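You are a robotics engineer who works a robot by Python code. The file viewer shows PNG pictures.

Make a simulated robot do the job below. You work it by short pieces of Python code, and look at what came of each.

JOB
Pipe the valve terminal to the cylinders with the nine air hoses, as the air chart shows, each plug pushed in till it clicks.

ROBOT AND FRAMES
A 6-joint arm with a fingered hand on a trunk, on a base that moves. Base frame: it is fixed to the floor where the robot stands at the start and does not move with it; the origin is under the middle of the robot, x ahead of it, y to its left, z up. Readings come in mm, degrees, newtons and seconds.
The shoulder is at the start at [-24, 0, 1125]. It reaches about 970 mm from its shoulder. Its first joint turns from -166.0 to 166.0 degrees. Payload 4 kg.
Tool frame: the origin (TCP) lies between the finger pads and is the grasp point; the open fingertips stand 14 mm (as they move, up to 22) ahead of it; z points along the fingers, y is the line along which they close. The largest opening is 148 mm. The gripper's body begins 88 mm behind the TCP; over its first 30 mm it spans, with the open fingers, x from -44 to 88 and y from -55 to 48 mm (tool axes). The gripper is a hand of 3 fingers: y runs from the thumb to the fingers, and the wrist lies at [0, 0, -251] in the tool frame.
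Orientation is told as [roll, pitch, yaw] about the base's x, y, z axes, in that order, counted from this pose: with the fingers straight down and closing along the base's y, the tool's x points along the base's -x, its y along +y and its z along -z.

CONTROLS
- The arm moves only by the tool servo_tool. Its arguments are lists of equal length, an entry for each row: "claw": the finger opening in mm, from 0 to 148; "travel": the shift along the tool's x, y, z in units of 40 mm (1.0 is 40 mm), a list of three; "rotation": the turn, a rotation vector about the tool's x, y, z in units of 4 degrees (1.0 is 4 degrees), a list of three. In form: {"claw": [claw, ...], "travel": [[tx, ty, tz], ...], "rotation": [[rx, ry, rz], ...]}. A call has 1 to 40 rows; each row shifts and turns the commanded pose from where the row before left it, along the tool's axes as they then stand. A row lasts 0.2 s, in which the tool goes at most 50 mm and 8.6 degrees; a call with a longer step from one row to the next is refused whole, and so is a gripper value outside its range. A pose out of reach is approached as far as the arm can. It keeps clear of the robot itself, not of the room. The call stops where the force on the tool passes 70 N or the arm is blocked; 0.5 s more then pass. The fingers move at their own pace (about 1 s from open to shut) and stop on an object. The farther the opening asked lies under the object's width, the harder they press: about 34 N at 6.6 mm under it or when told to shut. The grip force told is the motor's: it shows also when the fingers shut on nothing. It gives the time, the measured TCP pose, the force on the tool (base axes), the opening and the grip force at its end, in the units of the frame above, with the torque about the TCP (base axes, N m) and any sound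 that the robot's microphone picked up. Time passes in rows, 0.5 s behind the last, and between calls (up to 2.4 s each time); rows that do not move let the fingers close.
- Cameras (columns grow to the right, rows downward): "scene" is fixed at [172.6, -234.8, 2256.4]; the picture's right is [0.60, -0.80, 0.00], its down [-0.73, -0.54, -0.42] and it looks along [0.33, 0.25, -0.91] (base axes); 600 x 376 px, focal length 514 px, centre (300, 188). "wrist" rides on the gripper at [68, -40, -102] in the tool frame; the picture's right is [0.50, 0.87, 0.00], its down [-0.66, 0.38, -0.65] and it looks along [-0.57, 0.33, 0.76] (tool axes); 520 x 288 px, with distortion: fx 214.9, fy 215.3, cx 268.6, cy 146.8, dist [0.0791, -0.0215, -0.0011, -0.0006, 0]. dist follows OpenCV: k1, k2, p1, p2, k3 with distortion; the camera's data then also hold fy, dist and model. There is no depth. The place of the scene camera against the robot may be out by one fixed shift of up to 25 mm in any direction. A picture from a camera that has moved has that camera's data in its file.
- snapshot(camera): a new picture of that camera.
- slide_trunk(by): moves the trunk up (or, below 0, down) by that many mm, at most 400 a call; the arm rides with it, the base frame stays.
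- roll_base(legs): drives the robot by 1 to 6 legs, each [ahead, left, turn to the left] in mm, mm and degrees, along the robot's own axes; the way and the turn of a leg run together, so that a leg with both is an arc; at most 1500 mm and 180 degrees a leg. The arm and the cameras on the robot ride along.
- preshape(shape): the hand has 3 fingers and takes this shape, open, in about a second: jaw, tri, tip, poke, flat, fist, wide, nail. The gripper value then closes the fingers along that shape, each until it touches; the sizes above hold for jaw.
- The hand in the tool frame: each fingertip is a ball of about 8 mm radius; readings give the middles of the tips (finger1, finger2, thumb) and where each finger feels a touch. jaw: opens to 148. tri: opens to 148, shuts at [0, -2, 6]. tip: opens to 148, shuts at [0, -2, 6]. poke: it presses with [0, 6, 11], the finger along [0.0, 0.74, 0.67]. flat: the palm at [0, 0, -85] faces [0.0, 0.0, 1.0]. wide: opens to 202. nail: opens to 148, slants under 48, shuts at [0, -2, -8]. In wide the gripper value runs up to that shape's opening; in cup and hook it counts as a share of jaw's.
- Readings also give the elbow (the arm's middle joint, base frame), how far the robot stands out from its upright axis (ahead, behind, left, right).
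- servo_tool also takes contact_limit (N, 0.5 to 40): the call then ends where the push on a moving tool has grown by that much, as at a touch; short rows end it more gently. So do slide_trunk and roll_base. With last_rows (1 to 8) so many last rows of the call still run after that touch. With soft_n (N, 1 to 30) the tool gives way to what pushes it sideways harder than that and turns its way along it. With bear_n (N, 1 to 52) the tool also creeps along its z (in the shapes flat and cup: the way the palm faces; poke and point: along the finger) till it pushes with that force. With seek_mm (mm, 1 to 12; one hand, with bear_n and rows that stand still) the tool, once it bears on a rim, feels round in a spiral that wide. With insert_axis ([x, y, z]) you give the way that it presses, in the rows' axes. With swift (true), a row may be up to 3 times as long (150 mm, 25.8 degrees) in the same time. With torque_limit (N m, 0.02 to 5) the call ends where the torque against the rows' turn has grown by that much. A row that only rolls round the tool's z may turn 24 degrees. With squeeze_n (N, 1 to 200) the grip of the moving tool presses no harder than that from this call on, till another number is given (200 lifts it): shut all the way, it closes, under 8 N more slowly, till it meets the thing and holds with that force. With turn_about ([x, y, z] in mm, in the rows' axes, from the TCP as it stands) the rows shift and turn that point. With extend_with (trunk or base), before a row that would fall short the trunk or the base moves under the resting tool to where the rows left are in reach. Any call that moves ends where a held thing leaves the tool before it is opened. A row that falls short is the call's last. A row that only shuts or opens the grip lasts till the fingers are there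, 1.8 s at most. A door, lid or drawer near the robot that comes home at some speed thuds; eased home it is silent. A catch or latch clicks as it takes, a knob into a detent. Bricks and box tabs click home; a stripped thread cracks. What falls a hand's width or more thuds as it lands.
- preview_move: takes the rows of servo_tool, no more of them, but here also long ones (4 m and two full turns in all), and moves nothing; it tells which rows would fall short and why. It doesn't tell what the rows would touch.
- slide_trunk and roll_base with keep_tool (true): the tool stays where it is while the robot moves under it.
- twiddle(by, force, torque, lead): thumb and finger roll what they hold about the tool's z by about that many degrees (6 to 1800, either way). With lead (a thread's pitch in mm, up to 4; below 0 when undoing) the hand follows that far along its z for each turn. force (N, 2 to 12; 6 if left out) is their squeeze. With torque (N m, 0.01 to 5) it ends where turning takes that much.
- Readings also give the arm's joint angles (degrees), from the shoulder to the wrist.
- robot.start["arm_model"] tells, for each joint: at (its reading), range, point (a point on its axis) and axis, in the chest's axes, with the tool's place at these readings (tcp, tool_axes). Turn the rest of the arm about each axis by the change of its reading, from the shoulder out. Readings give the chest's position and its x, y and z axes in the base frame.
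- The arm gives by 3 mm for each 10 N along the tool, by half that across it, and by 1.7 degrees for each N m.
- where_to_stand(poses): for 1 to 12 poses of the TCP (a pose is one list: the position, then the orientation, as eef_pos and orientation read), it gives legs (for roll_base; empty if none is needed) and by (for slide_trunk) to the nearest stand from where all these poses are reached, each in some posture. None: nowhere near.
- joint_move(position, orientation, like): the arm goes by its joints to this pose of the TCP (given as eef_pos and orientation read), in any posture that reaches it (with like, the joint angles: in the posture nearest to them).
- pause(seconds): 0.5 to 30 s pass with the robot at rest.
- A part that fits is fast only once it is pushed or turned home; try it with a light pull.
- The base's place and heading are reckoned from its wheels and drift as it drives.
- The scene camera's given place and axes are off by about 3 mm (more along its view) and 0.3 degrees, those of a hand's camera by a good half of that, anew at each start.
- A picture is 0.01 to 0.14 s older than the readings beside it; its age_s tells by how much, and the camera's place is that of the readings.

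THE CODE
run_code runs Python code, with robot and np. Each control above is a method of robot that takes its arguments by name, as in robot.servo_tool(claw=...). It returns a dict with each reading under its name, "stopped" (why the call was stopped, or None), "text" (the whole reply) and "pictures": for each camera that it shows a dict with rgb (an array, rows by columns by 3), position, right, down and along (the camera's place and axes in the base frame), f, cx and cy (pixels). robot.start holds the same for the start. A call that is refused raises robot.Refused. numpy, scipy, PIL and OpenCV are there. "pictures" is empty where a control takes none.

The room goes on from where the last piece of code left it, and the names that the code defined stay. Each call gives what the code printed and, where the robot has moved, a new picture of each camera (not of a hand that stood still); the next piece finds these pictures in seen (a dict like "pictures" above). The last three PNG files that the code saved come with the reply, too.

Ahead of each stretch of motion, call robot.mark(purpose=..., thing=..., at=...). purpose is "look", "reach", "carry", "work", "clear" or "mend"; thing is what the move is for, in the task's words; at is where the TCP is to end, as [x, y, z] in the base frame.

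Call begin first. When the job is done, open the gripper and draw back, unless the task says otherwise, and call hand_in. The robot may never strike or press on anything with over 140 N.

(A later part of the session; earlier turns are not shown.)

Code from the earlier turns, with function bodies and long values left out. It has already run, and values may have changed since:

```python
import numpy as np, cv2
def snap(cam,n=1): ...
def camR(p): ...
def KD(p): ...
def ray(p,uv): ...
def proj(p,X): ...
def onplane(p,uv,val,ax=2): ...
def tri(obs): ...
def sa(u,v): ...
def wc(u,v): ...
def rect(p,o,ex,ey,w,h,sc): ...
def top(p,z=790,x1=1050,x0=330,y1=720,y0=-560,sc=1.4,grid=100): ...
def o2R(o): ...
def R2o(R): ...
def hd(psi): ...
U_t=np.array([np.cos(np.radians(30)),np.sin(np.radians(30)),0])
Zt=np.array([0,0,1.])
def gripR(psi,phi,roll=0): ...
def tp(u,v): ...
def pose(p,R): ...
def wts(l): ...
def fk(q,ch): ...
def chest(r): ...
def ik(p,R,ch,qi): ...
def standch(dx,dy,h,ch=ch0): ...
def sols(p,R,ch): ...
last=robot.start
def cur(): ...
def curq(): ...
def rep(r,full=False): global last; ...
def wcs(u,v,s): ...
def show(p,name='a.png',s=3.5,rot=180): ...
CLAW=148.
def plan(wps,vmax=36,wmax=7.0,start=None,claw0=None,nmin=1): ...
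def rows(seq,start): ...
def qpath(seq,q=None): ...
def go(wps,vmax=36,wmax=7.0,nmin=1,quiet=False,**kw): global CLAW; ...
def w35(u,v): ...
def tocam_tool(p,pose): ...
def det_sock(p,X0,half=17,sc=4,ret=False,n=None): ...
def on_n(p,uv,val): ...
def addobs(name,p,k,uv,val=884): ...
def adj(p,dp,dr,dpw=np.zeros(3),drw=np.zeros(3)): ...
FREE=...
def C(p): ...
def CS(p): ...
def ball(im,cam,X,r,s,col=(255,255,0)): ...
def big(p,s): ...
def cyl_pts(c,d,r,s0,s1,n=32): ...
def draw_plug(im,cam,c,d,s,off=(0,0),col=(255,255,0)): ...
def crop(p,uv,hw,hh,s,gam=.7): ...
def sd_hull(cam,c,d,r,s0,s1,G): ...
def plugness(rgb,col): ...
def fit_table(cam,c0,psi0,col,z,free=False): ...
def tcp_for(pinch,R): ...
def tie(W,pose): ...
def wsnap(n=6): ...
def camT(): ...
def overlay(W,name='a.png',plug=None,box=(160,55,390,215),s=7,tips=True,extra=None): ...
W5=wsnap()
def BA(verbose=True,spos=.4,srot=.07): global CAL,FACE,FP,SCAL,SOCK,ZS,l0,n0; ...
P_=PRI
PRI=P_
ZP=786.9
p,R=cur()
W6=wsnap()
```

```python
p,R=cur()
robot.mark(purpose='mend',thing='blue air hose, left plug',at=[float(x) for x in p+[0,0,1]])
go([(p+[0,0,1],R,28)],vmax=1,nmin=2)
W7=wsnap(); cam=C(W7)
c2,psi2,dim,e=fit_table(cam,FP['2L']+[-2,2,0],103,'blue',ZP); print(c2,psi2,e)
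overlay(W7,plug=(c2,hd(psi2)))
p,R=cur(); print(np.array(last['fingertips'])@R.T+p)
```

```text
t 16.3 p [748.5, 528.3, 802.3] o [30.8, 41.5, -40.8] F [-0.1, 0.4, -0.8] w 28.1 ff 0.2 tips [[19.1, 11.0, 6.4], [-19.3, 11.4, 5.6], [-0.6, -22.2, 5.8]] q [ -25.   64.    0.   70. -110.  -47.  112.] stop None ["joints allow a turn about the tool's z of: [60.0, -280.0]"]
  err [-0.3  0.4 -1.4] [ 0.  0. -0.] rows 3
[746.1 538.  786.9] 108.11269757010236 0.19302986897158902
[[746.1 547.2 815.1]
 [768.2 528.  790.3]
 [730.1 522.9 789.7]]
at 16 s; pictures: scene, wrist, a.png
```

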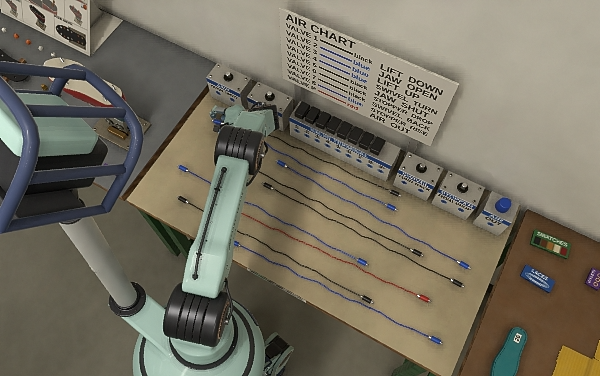

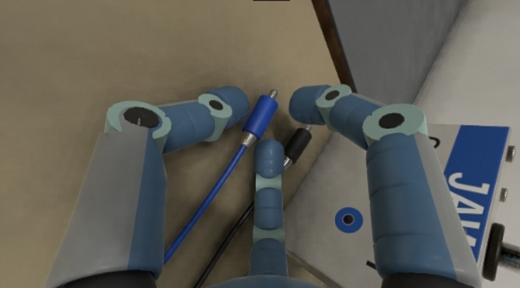

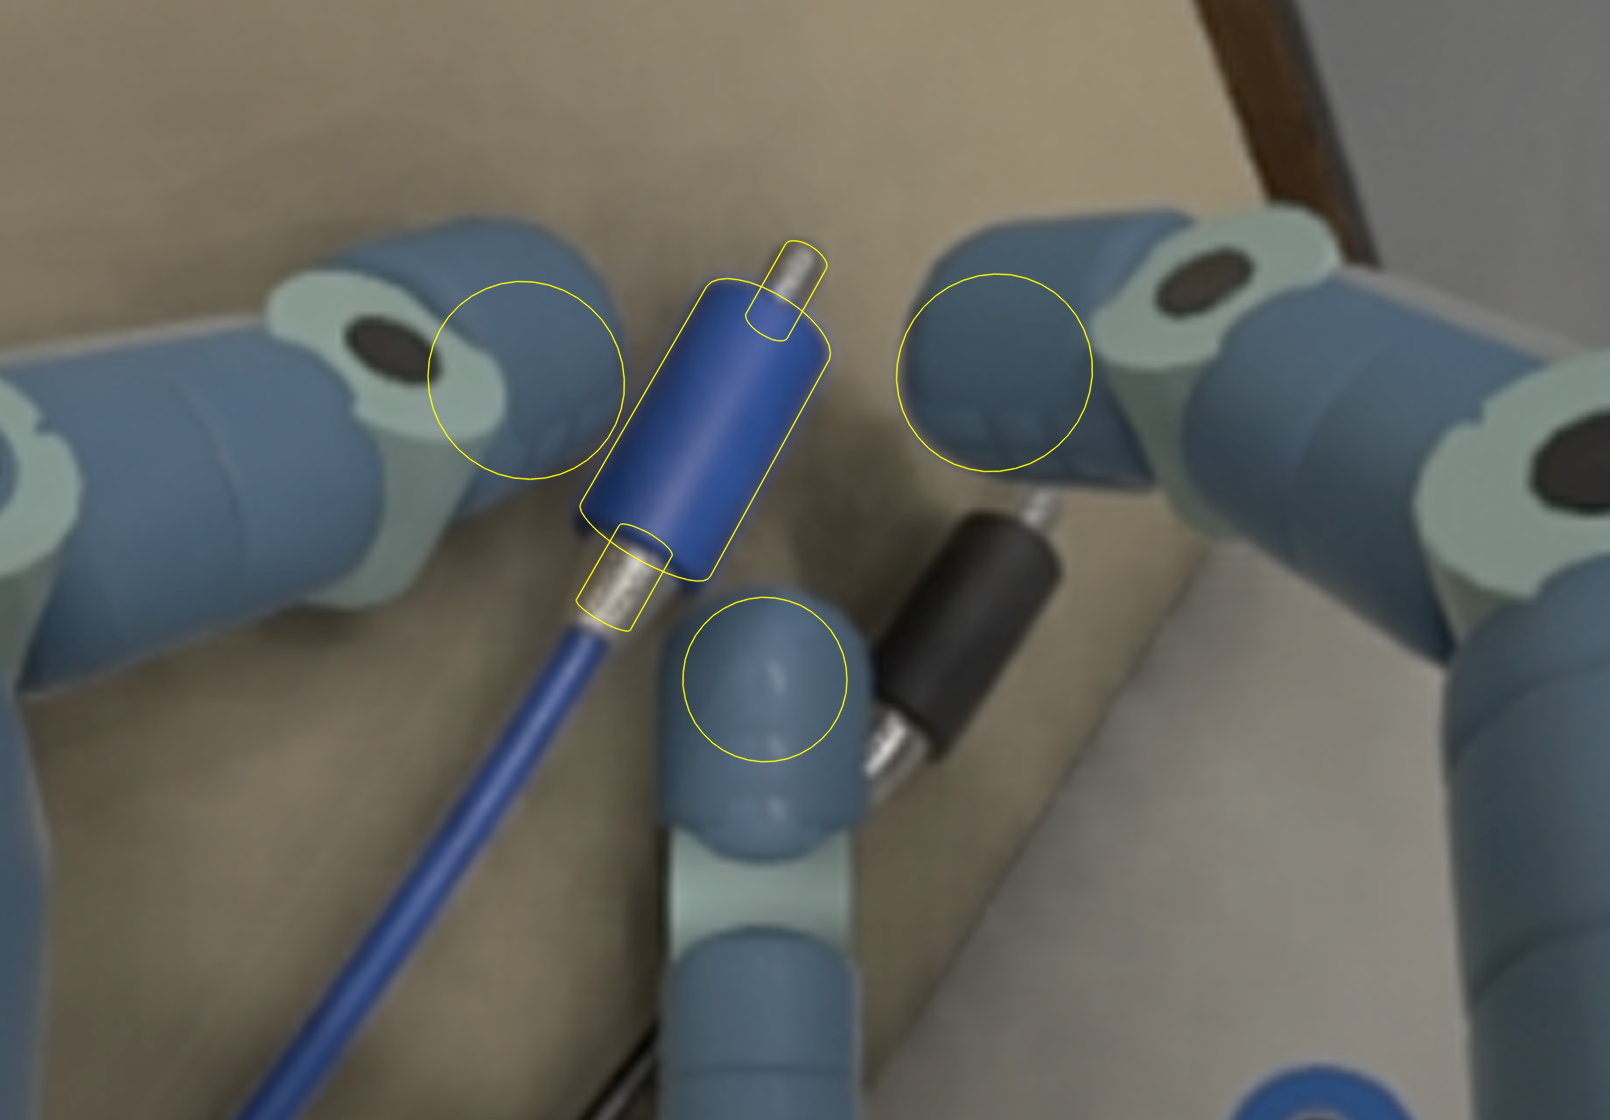

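```python
for nm,uv in [('thumb knuckle',(141.5,117.5)),('thumb dip',(215.8,104.7))]:
    print(nm,onplane(camT(),uv,10,0))
PT=-U_t*8.8+Zt*6
Rg=gripR(100,50); pin=c2-hd(psi2)*7
Pc=tcp_for(np.r_[pin[:2],790.0],Rg); print(Pc)
robot.mark(purpose='mend',thing='blue air hose, left plug',at=[float(x) for x in Pc])
go([(Pc+[0,0,1.5],Rg,24),(Pc,Rg,24)],vmax=2,nmin=4)
p,R=cur(); print(np.array(last['fingertips'])@R.T+p)
def grip(c,sq=None,n=1,**kw):
    global CLAW
    if sq is not None: kw['squeeze_n']=sq
    r=robot.servo_tool(claw=[c]*n,travel=[[0,0,0]]*n,rotation=[[0,0,0]]*n,**kw); CLAW=c; return rep(r)
grip(15,5)
p,R=cur(); print(np.array(last['fingertips'])@R.T+p)
W8=wsnap(); overlay(W8,plug=(c2,hd(psi2)))
```

```text
thumb knuckle [ 10.  -54.1 -41.9]
thumb dip [ 10.  -33.7 -15.4]
[748.1 532.4 800.6]
t 17.9 p [748.7, 532.8, 801.0] o [30.8, 41.3, -38.1] F [-0.4, -0.1, 1.4] w 24.5 ff 0.0 tips [[17.5, 10.6, 5.1], [-17.6, 10.5, 6.2], [0.1, -20.2, 6.0]] q [ -25.   66.    0.   67. -113.  -50.  114.] stop None ['touch: [-, [-24.3, 8.3, 13.1], [-4.8, -20.2, 14.7]]', "joints allow a turn about the tool's z of: [60.0, -280.0]"]
  err [0.6 0.4 0.4] [-0.2 -0.2 -0. ] rows 5
[[746.1 549.7 813.3]
 [766.7 534.2 789.4]
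 [731.8 527.9 789.4]]
t 18.8 p [747.3, 531.0, 800.1] o [30.8, 41.3, -38.1] F [0.7, -0.5, -0.3] w 16.1 ff 4.2 tips [[10.1, 4.5, 3.0], [-11.8, 7.7, 4.9], [-0.3, -15.1, 5.1]] q [ -25.   66.    0.   67. -113.  -50.  114.] stop None ['mean force: [-0.22, 0.06, 0.16]', 'touch: [-, [-10.4, 2.8, 5.6], [-3.1, -9.7, 6.6]]', "joints allow a turn about the tool's z of: [60.0, -280.0]"]
[[744.5 540.  806.6]
 [759.8 532.8 792.1]
 [734.8 527.6 790.8]]
at 19 s; pictures: scene, wrist, a.png
```

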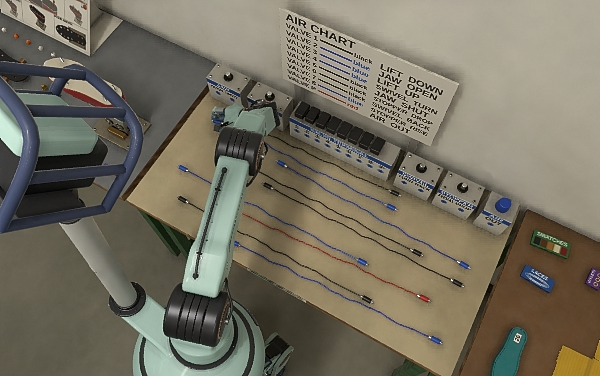

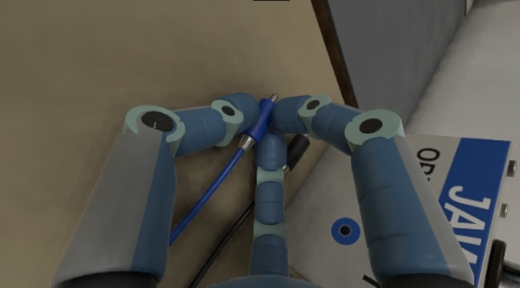

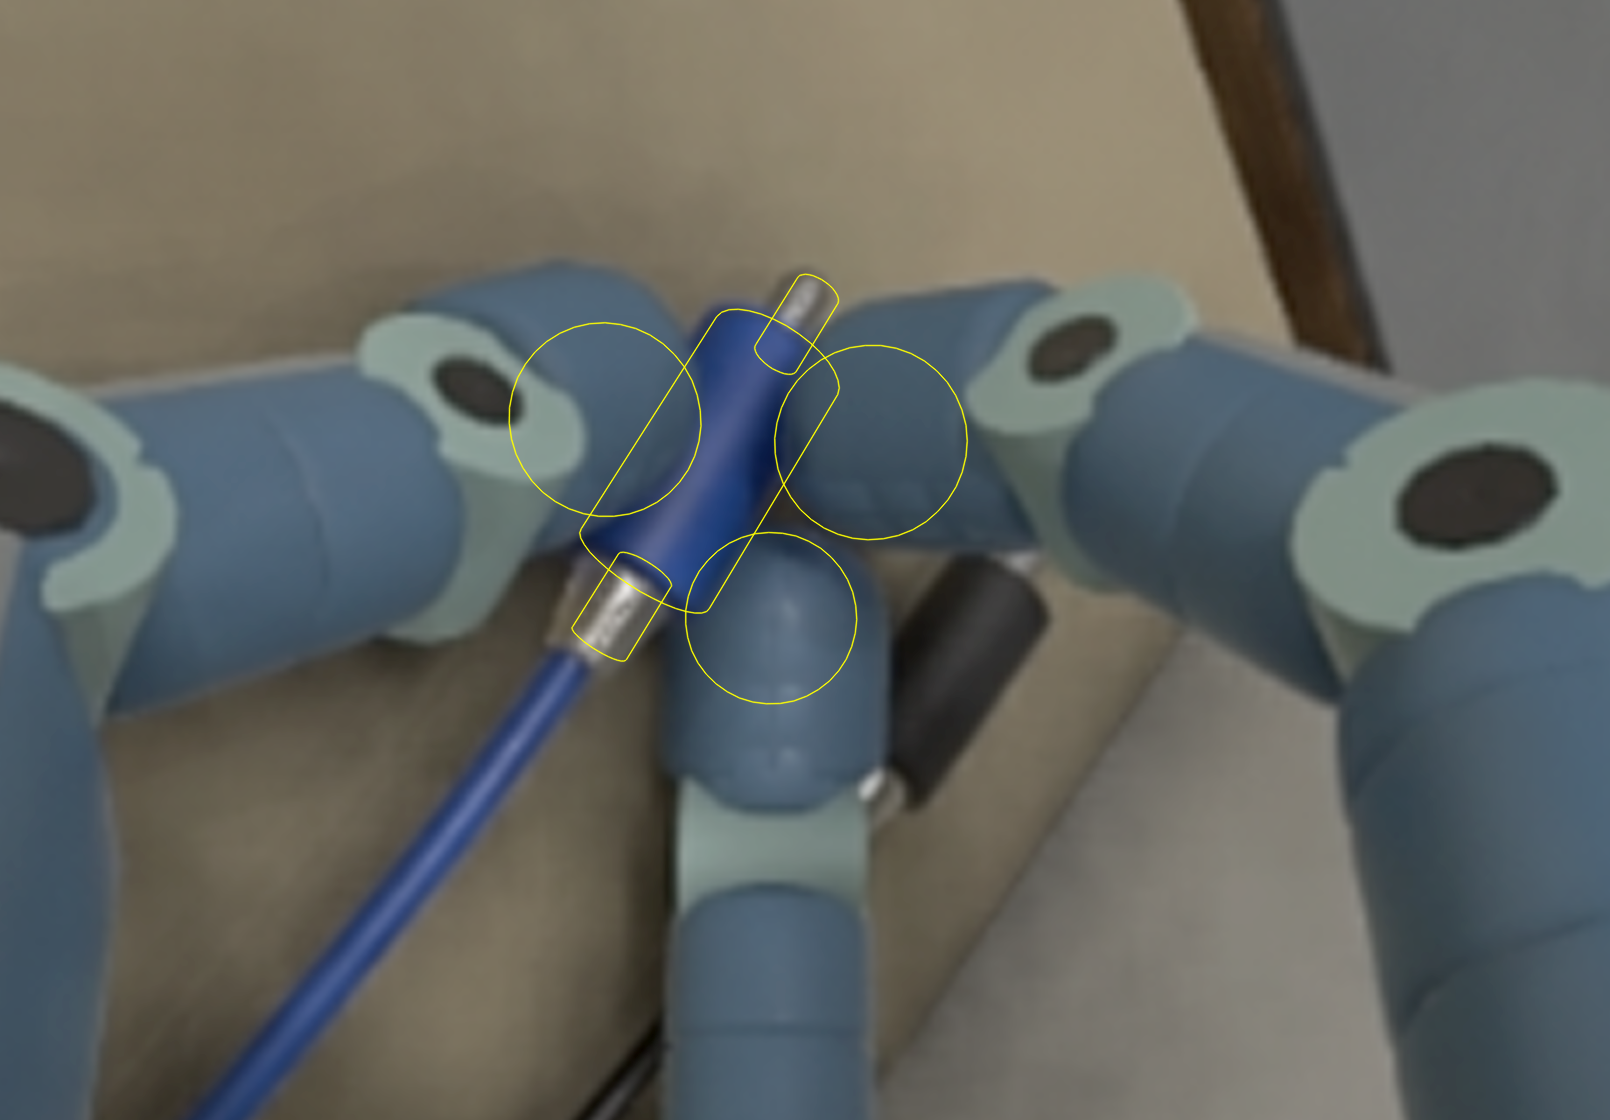

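```python
grip(11.5,14)
p,R=cur(); print(np.array(last['fingertips'])@R.T+p)
W9=wsnap(); overlay(W9,'b.png',plug=(c2,hd(psi2)))
```

```text
t 19.5 p [747.3, 531.0, 800.2] o [30.8, 41.3, -38.1] F [-0.2, -0.6, -0.1] w 13.8 ff 10.0 tips [[1.8, 0.9, -1.2], [-7.9, 8.1, 4.1], [0.1, -12.8, 4.4]] q [ -25.   66.    0.   67. -113.  -50.  114.] stop None ['mean force: [0.17, 0.1, 0.13]', 'touch: [[-1.5, -0.6, 4.7], [-7.7, 2.7, 7.6], [-3.0, -7.7, 5.8]]', "joints allow a turn about the tool's z of: [60.0, -280.0]"]
[[747.1 531.4 802.5]
 [757.9 534.2 795.5]
 [736.5 528.4 792.5]]
at 19 s; pictures: scene, wrist, b.png
```

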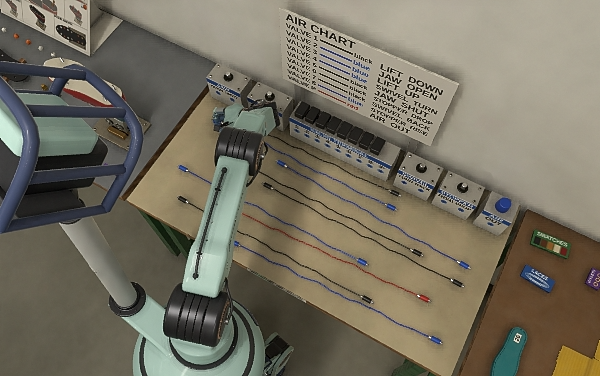

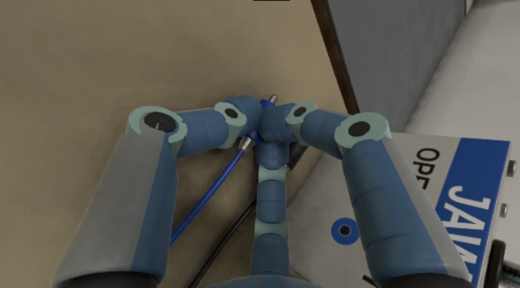

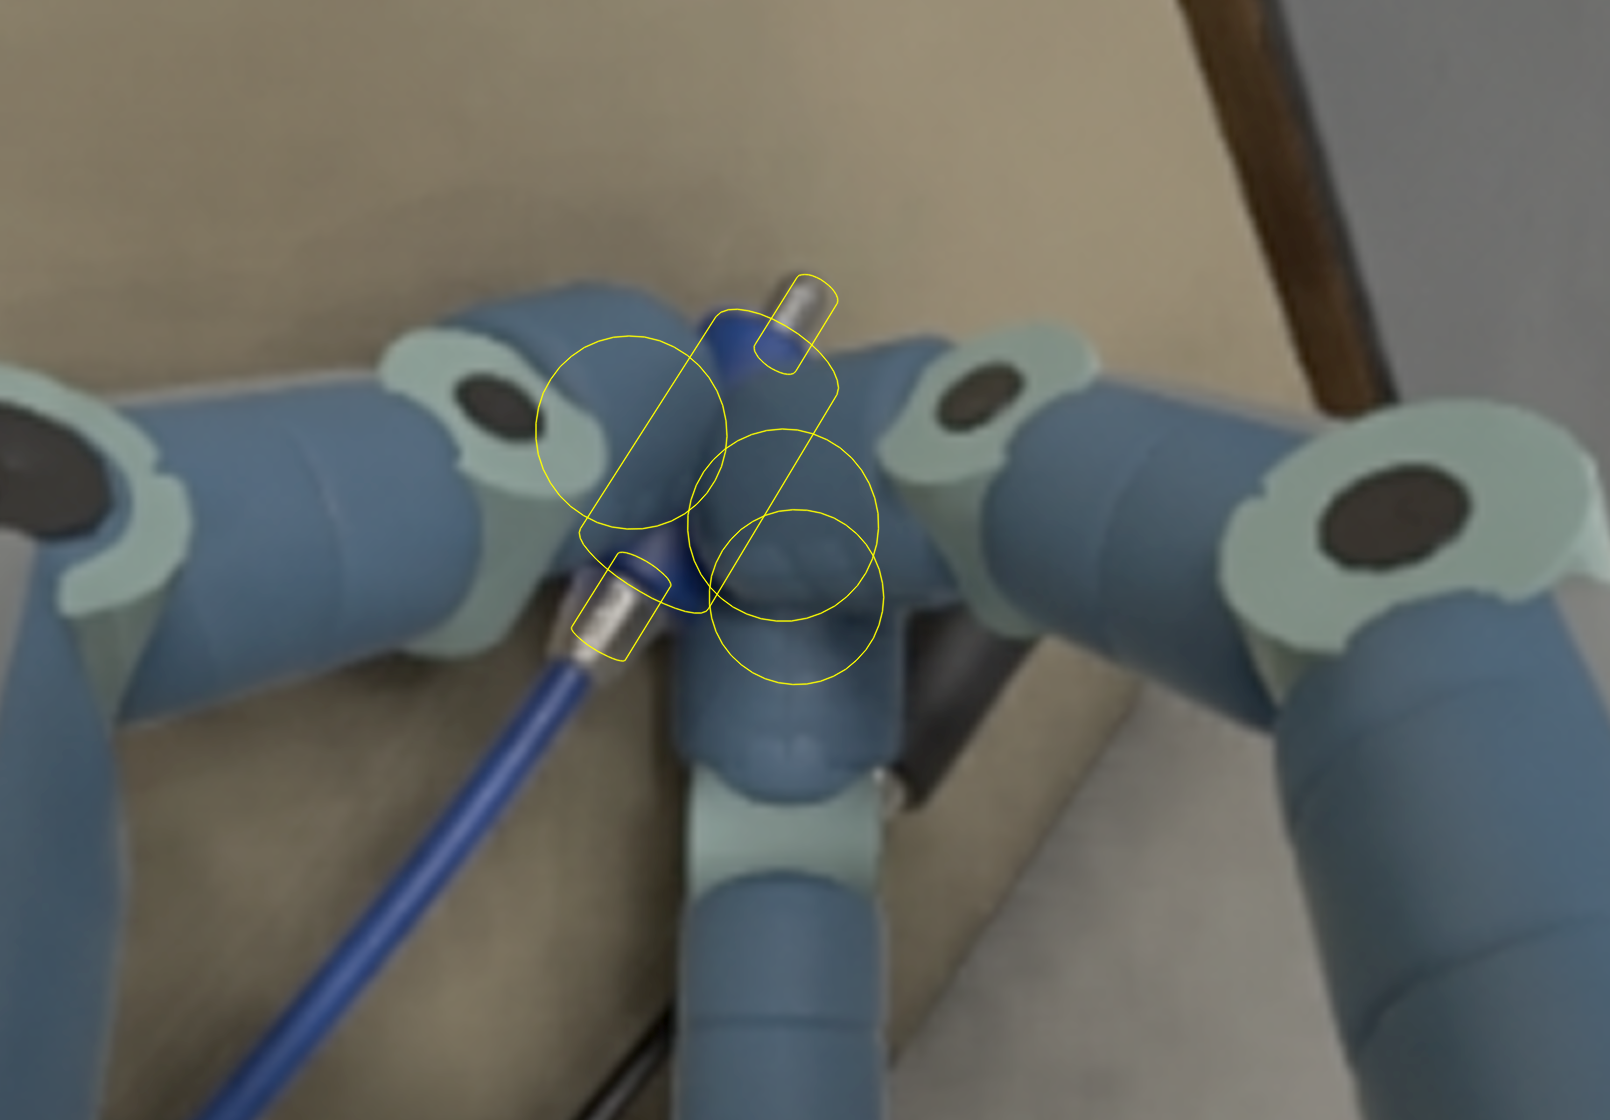

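```python
p,R=cur()
robot.mark(purpose='carry',thing='blue air hose, left plug',at=[float(x) for x in p+[0,0,12]])
go([(p+[0,0,12],R)],vmax=4)
p,R=cur(); print(np.array(last['fingertips'])@R.T+p)
W10=wsnap(); overlay(W10,'a.png',plug=(c2+[0,0,12],hd(psi2)))
```

```text
t 20.9 p [747.0, 533.3, 808.6] o [30.8, 41.3, -38.1] F [0.0, -0.5, 0.3] w 10.4 ff 0.1 tips [[12.1, 6.4, 6.2], [-11.2, 6.4, 4.4], [0.1, -13.6, 6.0]] q [ -25.   65.    0.   68. -113.  -50.  114.] stop stopped in row 5: the held thing left the tool; the commanded pose is now the measured one ["joints allow a turn about the tool's z of: [50.0, -280.0]", 'stopped in row 5: the held thing left the tool; the commanded pose is now the measured one']
  err [-0.3  2.3 -3.6] [ 0.  0. -0.] rows 5
[[744.1 546.6 815. ]
 [758.1 534.4 800.8]
 [735.3 531.5 799.6]]
at 21 s; pictures: scene, wrist, a.png
```

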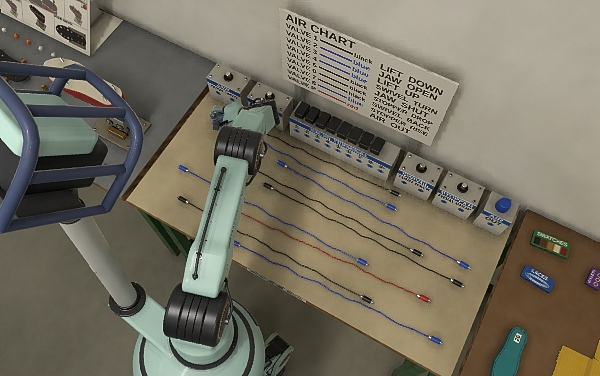

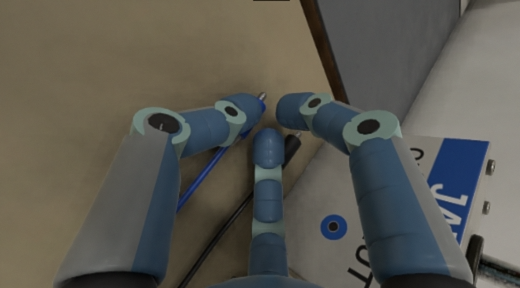

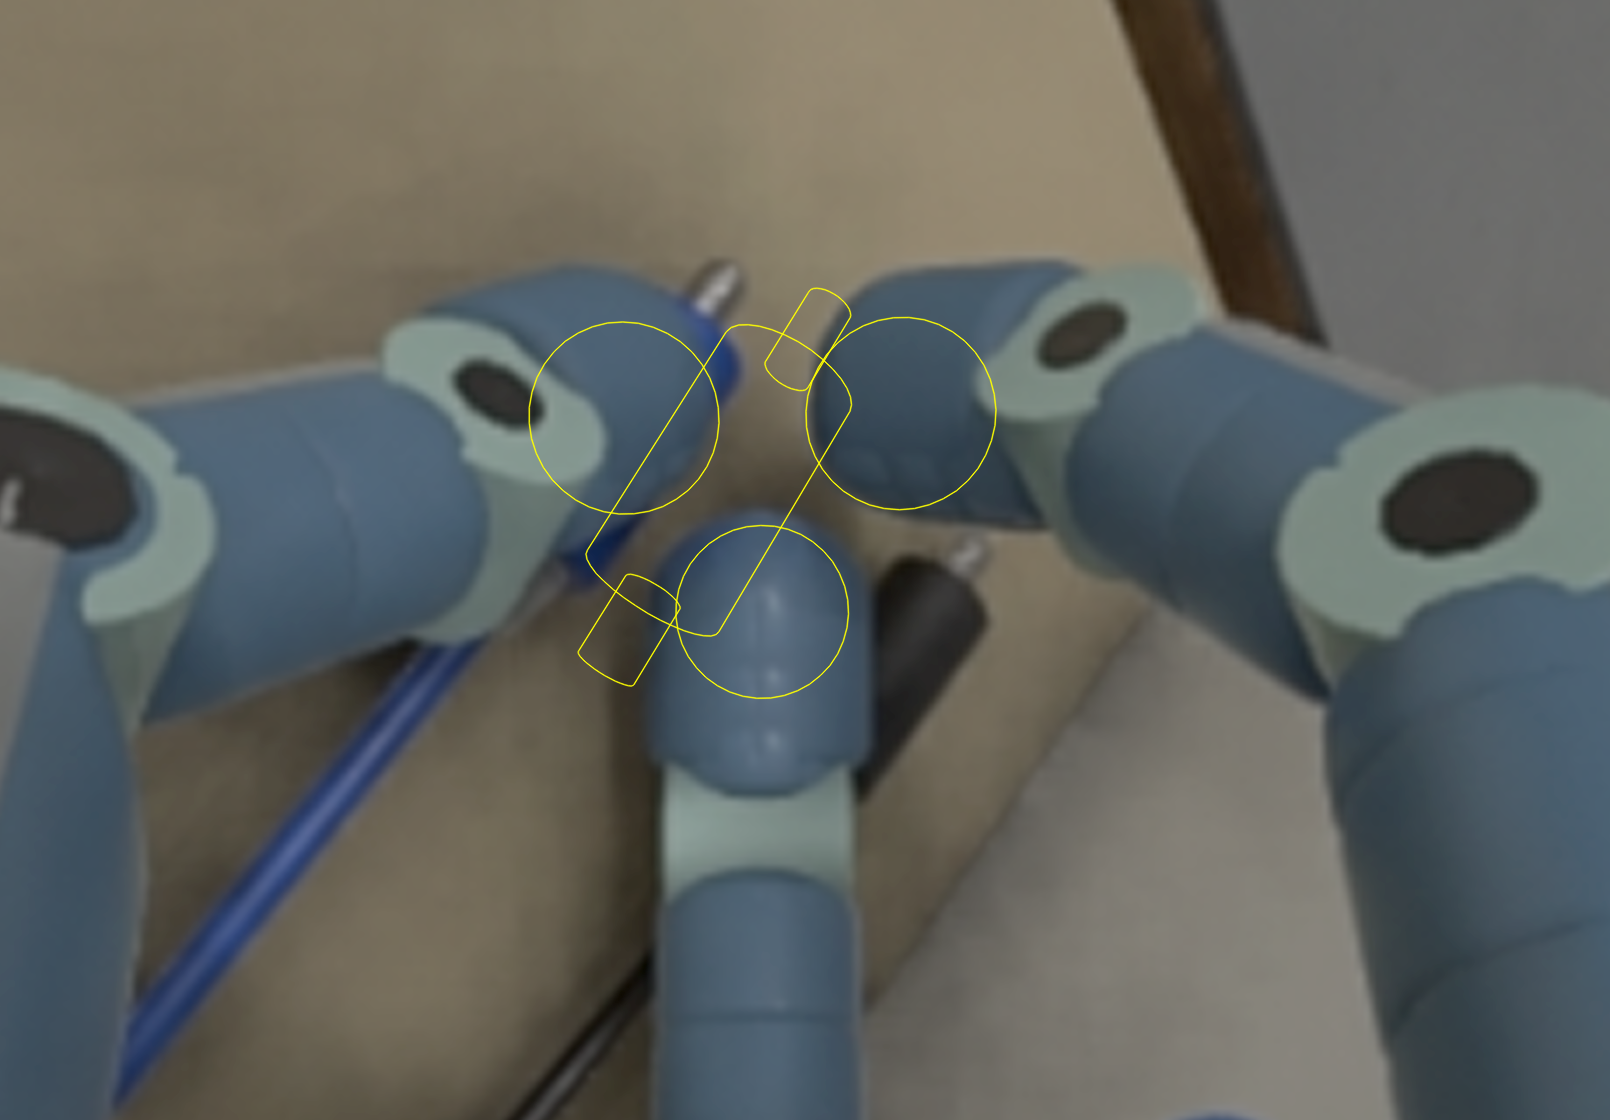

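```python
p,R=cur()
Rg=gripR(100,55); Pn=tcp_for(np.array([747,531,795.]),Rg)
robot.mark(purpose='mend',thing='blue air hose, left plug',at=[float(x) for x in Pn])
go([(p+[0,0,1],R,28),(Pn,Rg,28)],vmax=3,wmax=3)
W11=wsnap(); cam=C(W11)
c2,psi2,dim,e=fit_table(cam,c2+[-1,0,0],103,'blue',ZP); print(c2,psi2,e)
overlay(W11,plug=(c2,hd(psi2)))
def tipsW(): 
    p,R=cur(); return np.array(last['fingertips'])@R.T+p
print(tipsW())
```

```text
t 22.0 p [748.3, 530.7, 806.9] o [35.6, 45.3, -34.8] F [0.3, -1.0, -0.9] w 27.1 ff 0.1 tips [[18.2, 11.0, 6.0], [-19.2, 10.7, 6.3], [0.4, -21.5, 5.9]] q [ -24.   67.    0.   68. -107.  -54.  108.] stop None ["joints allow a turn about the tool's z of: [60.0, -280.0]"]
  err [ 1.3 -0.4  1.3] [ 0.1  0.1 -0. ] rows 4
[743.  538.3 786.9] 105.14551842528704 0.3061451257631469
[[745.8 547.6 820.9]
 [767.1 532.7 794. ]
 [729.9 526.3 795. ]]
at 22 s; pictures: scene, wrist, a.png
```

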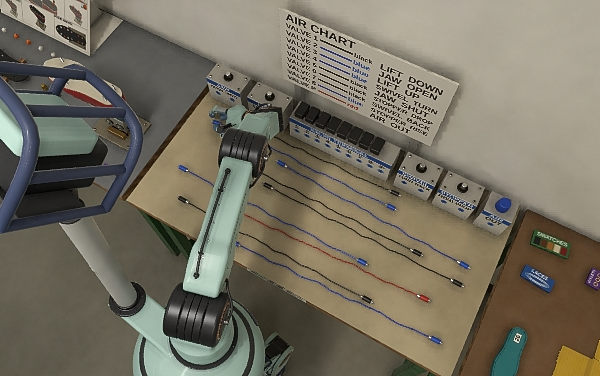

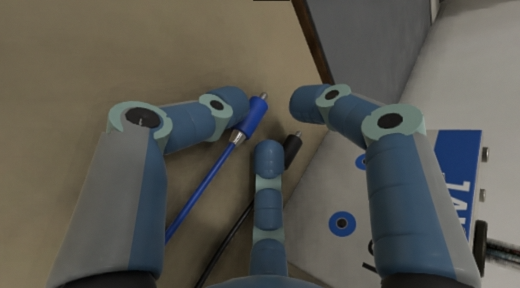

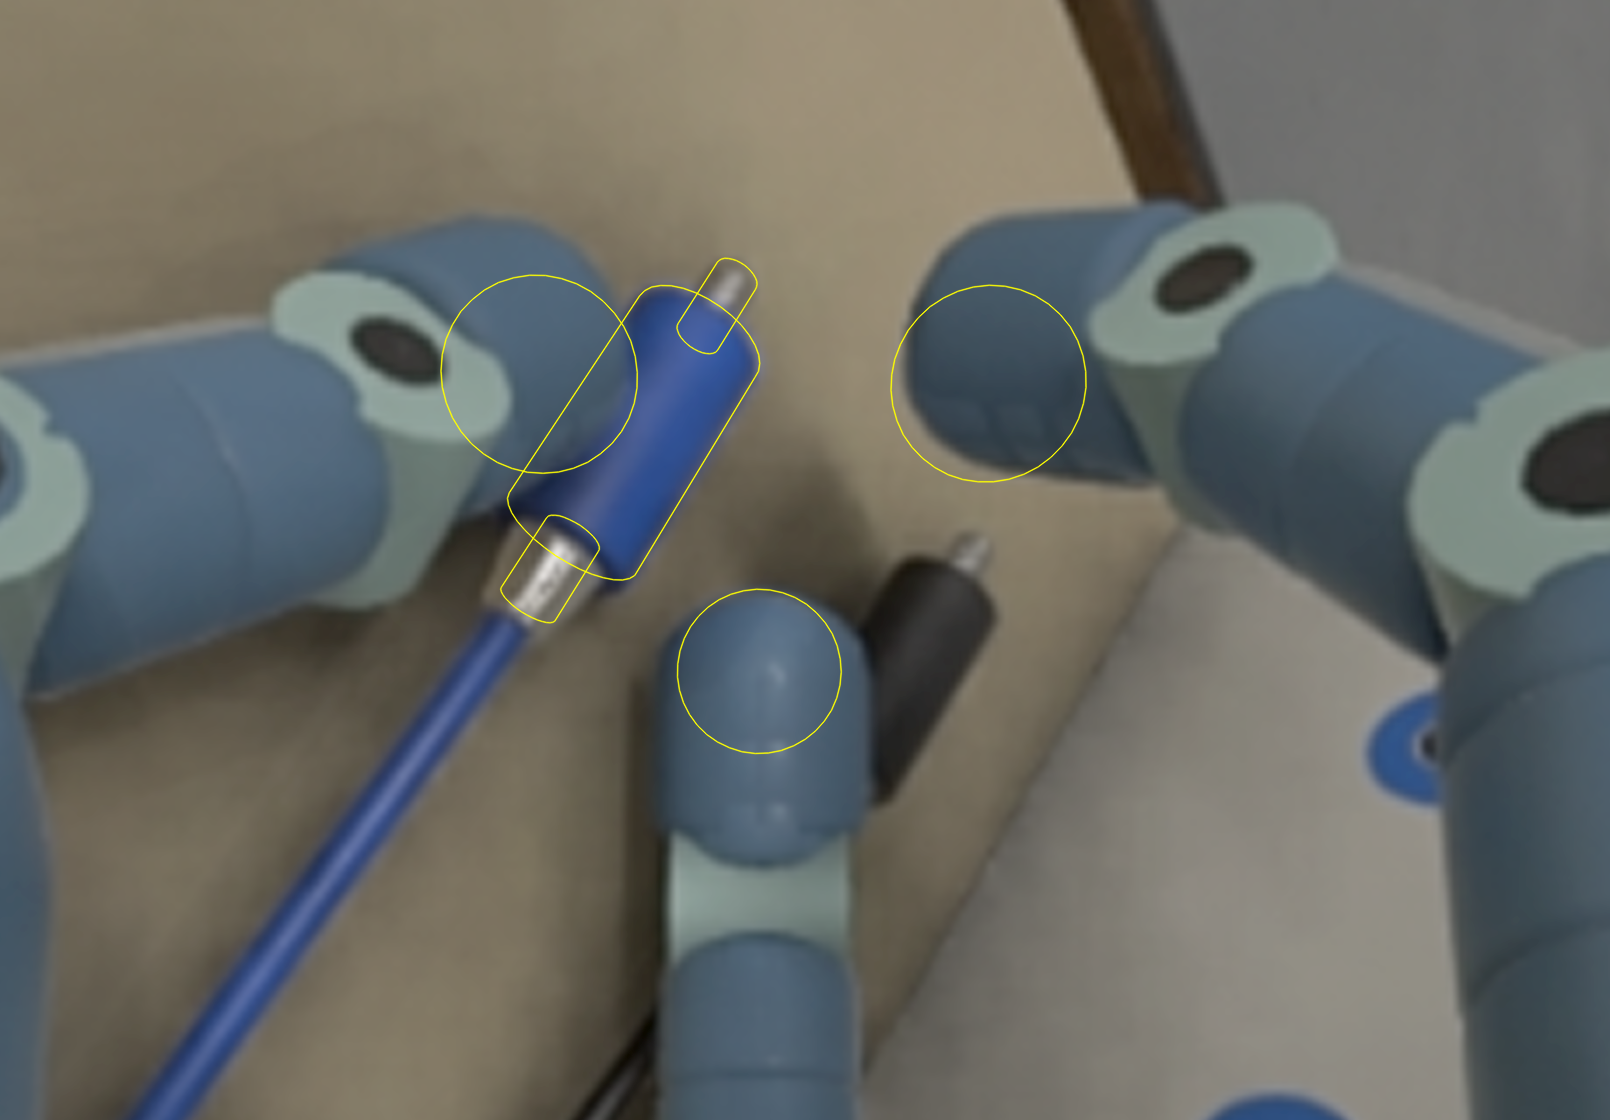

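```python
c2=np.array([743.3,537.6,ZP]); psi2=105
Rg=gripR(103,55); pin=c2-hd(psi2)*6
Pc=tcp_for(np.r_[pin[:2],786.5],Rg); print(Pc)
robot.mark(purpose='mend',thing='blue air hose, left plug',at=[float(x) for x in Pc])
go([(Pc+[0,0,5],Rg,22),(Pc,Rg,22)],vmax=2,nmin=4)
print(tipsW())
W12=wsnap(); overlay(W12,plug=(c2,hd(psi2)))
```

```text
[744.8 531.9 797.1]
t 23.9 p [743.6, 531.7, 799.5] o [35.7, 45.5, -31.7] F [-1.8, -0.6, 6.0] w 22.5 ff 0.1 tips [[15.9, 10.0, 5.4], [-15.5, 10.1, 5.0], [0.5, -18.0, 5.2]] q [ -24.   69.    0.   64. -110.  -56.  109.] stop None ['touch: [-, [-23.3, 8.9, 10.2], [-4.5, -18.3, 14.5]]', "joints allow a turn about the tool's z of: [60.0, -280.0]"]
  err [-1.2 -0.2  2.4] [ 0.3  0.2 -0. ] rows 8
[[740.9 546.6 811.9]
 [759.8 534.8 789.7]
 [728.3 527.5 789.5]]
at 24 s; pictures: scene, wrist, a.png
```

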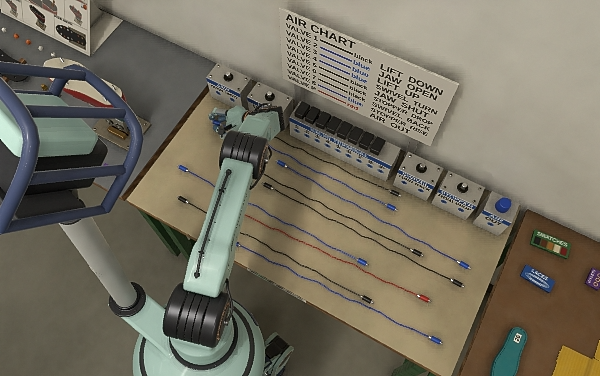

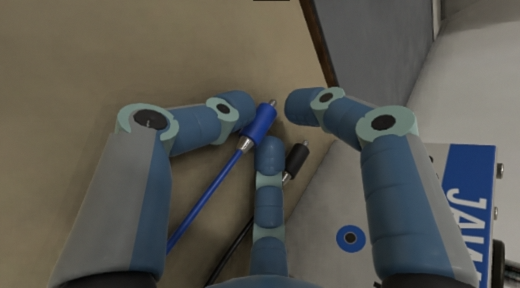

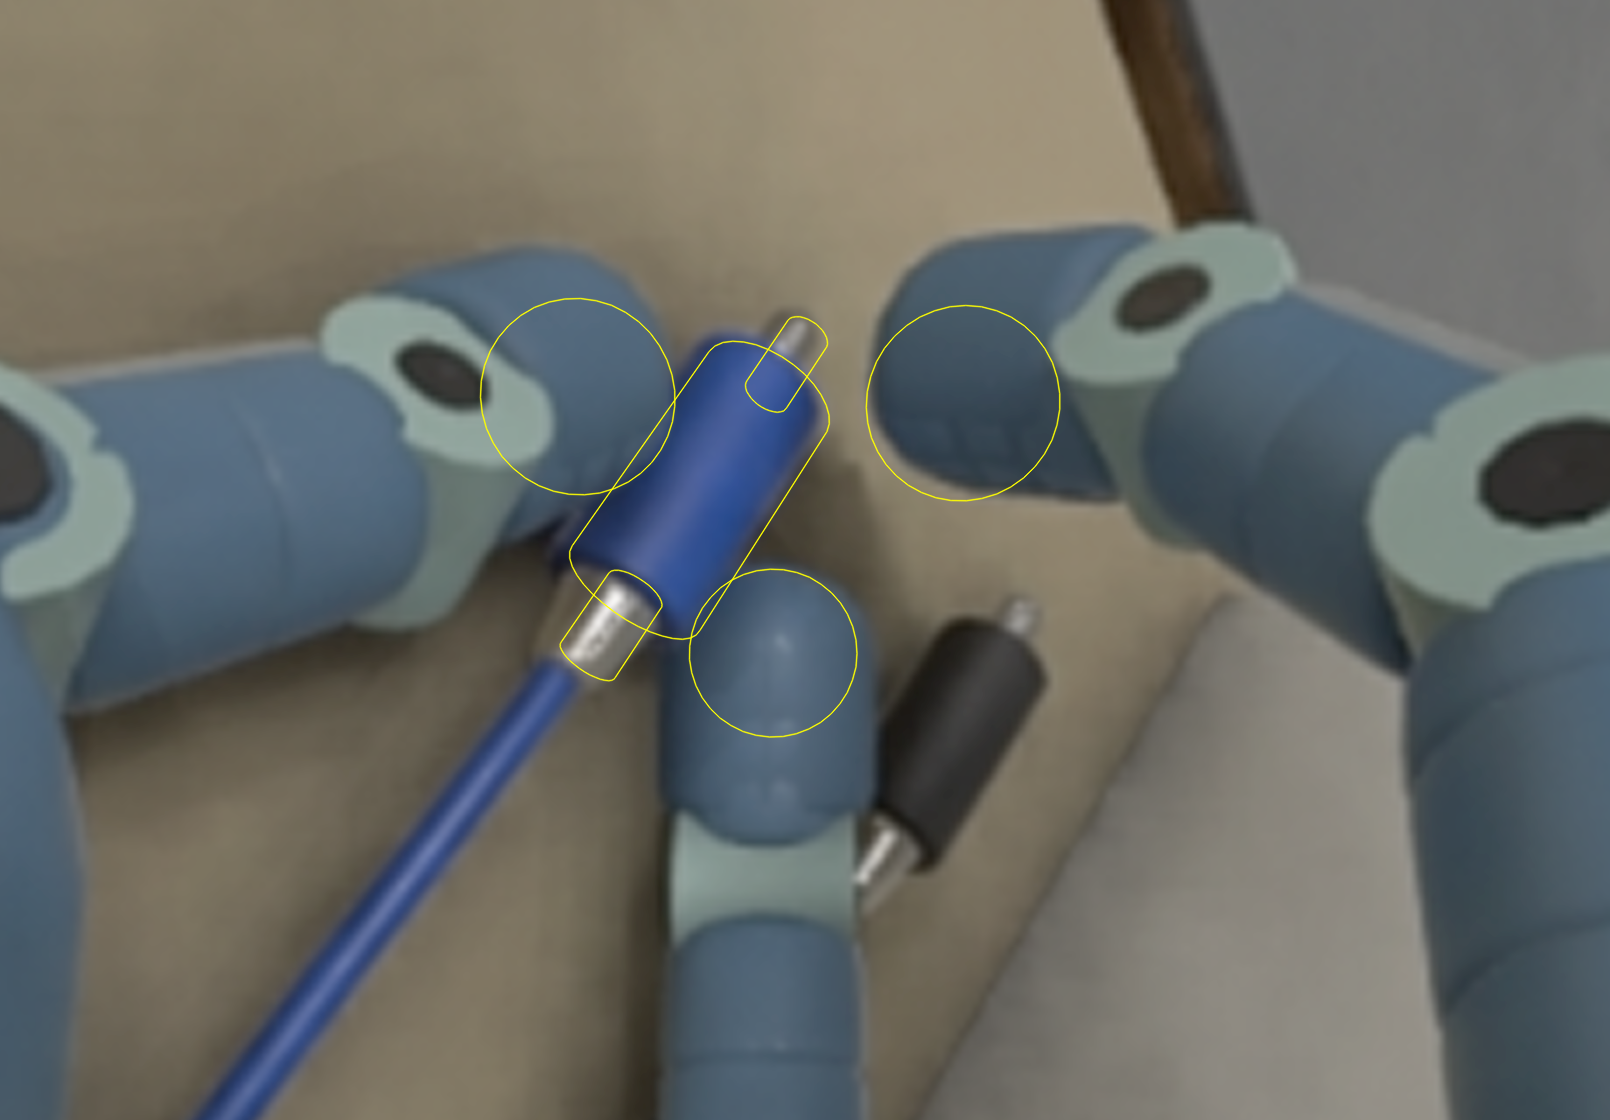

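```python
grip(15,5)
print(tipsW())
W13=wsnap(); overlay(W13,'b.png',plug=(c2,hd(psi2)))
p,R=cur()
robot.mark(purpose='carry',thing='blue air hose, left plug',at=[float(x) for x in p+[0,0,16]])
go([(p+[0,0,16],R)],vmax=5)
print(tipsW())
W14=wsnap(); overlay(W14,'a.png',plug=(c2+cur()[0]-p,hd(psi2)))
```

```text
t 24.6 p [744.1, 532.4, 797.8] o [35.7, 45.5, -31.7] F [0.0, 0.2, 2.7] w 20.2 ff 5.2 tips [[10.1, 5.3, 3.2], [-11.3, 8.0, 4.2], [0.3, -14.7, 4.3]] q [ -24.   69.    0.   64. -110.  -56.  109.] stop None ['mean force: [-1.04, 0.18, 4.06]', 'touch: [-, [-10.3, 1.5, 4.8], [-4.0, -13.1, 8.7]]', "joints allow a turn about the tool's z of: [60.0, -280.0]"]
[[741.6 541.2 805.4]
 [756.3 535.4 790.6]
 [731.6 529.  789.6]]
t 26.1 p [742.5, 531.6, 811.7] o [35.7, 45.5, -31.7] F [-0.5, -1.2, 0.2] w 18.6 ff 2.6 tips [[10.6, 6.0, 2.9], [-12.7, 8.0, 5.1], [0.3, -15.0, 4.6]] q [ -24.   67.    0.   66. -110.  -56.  110.] stop None ['touch: [-, [-11.2, 1.8, 5.1], [-3.8, -10.2, 6.8]]', "joints allow a turn about the tool's z of: [60.0, -280.0]"]
  err [-1.6 -0.8 -2.1] [ 0. -0.  0.] rows 5
[[740.3 540.7 820.1]
 [755.4 534.8 803. ]
 [729.8 528.3 803.2]]
at 26 s; pictures: scene, wrist, b.png, a.png
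```

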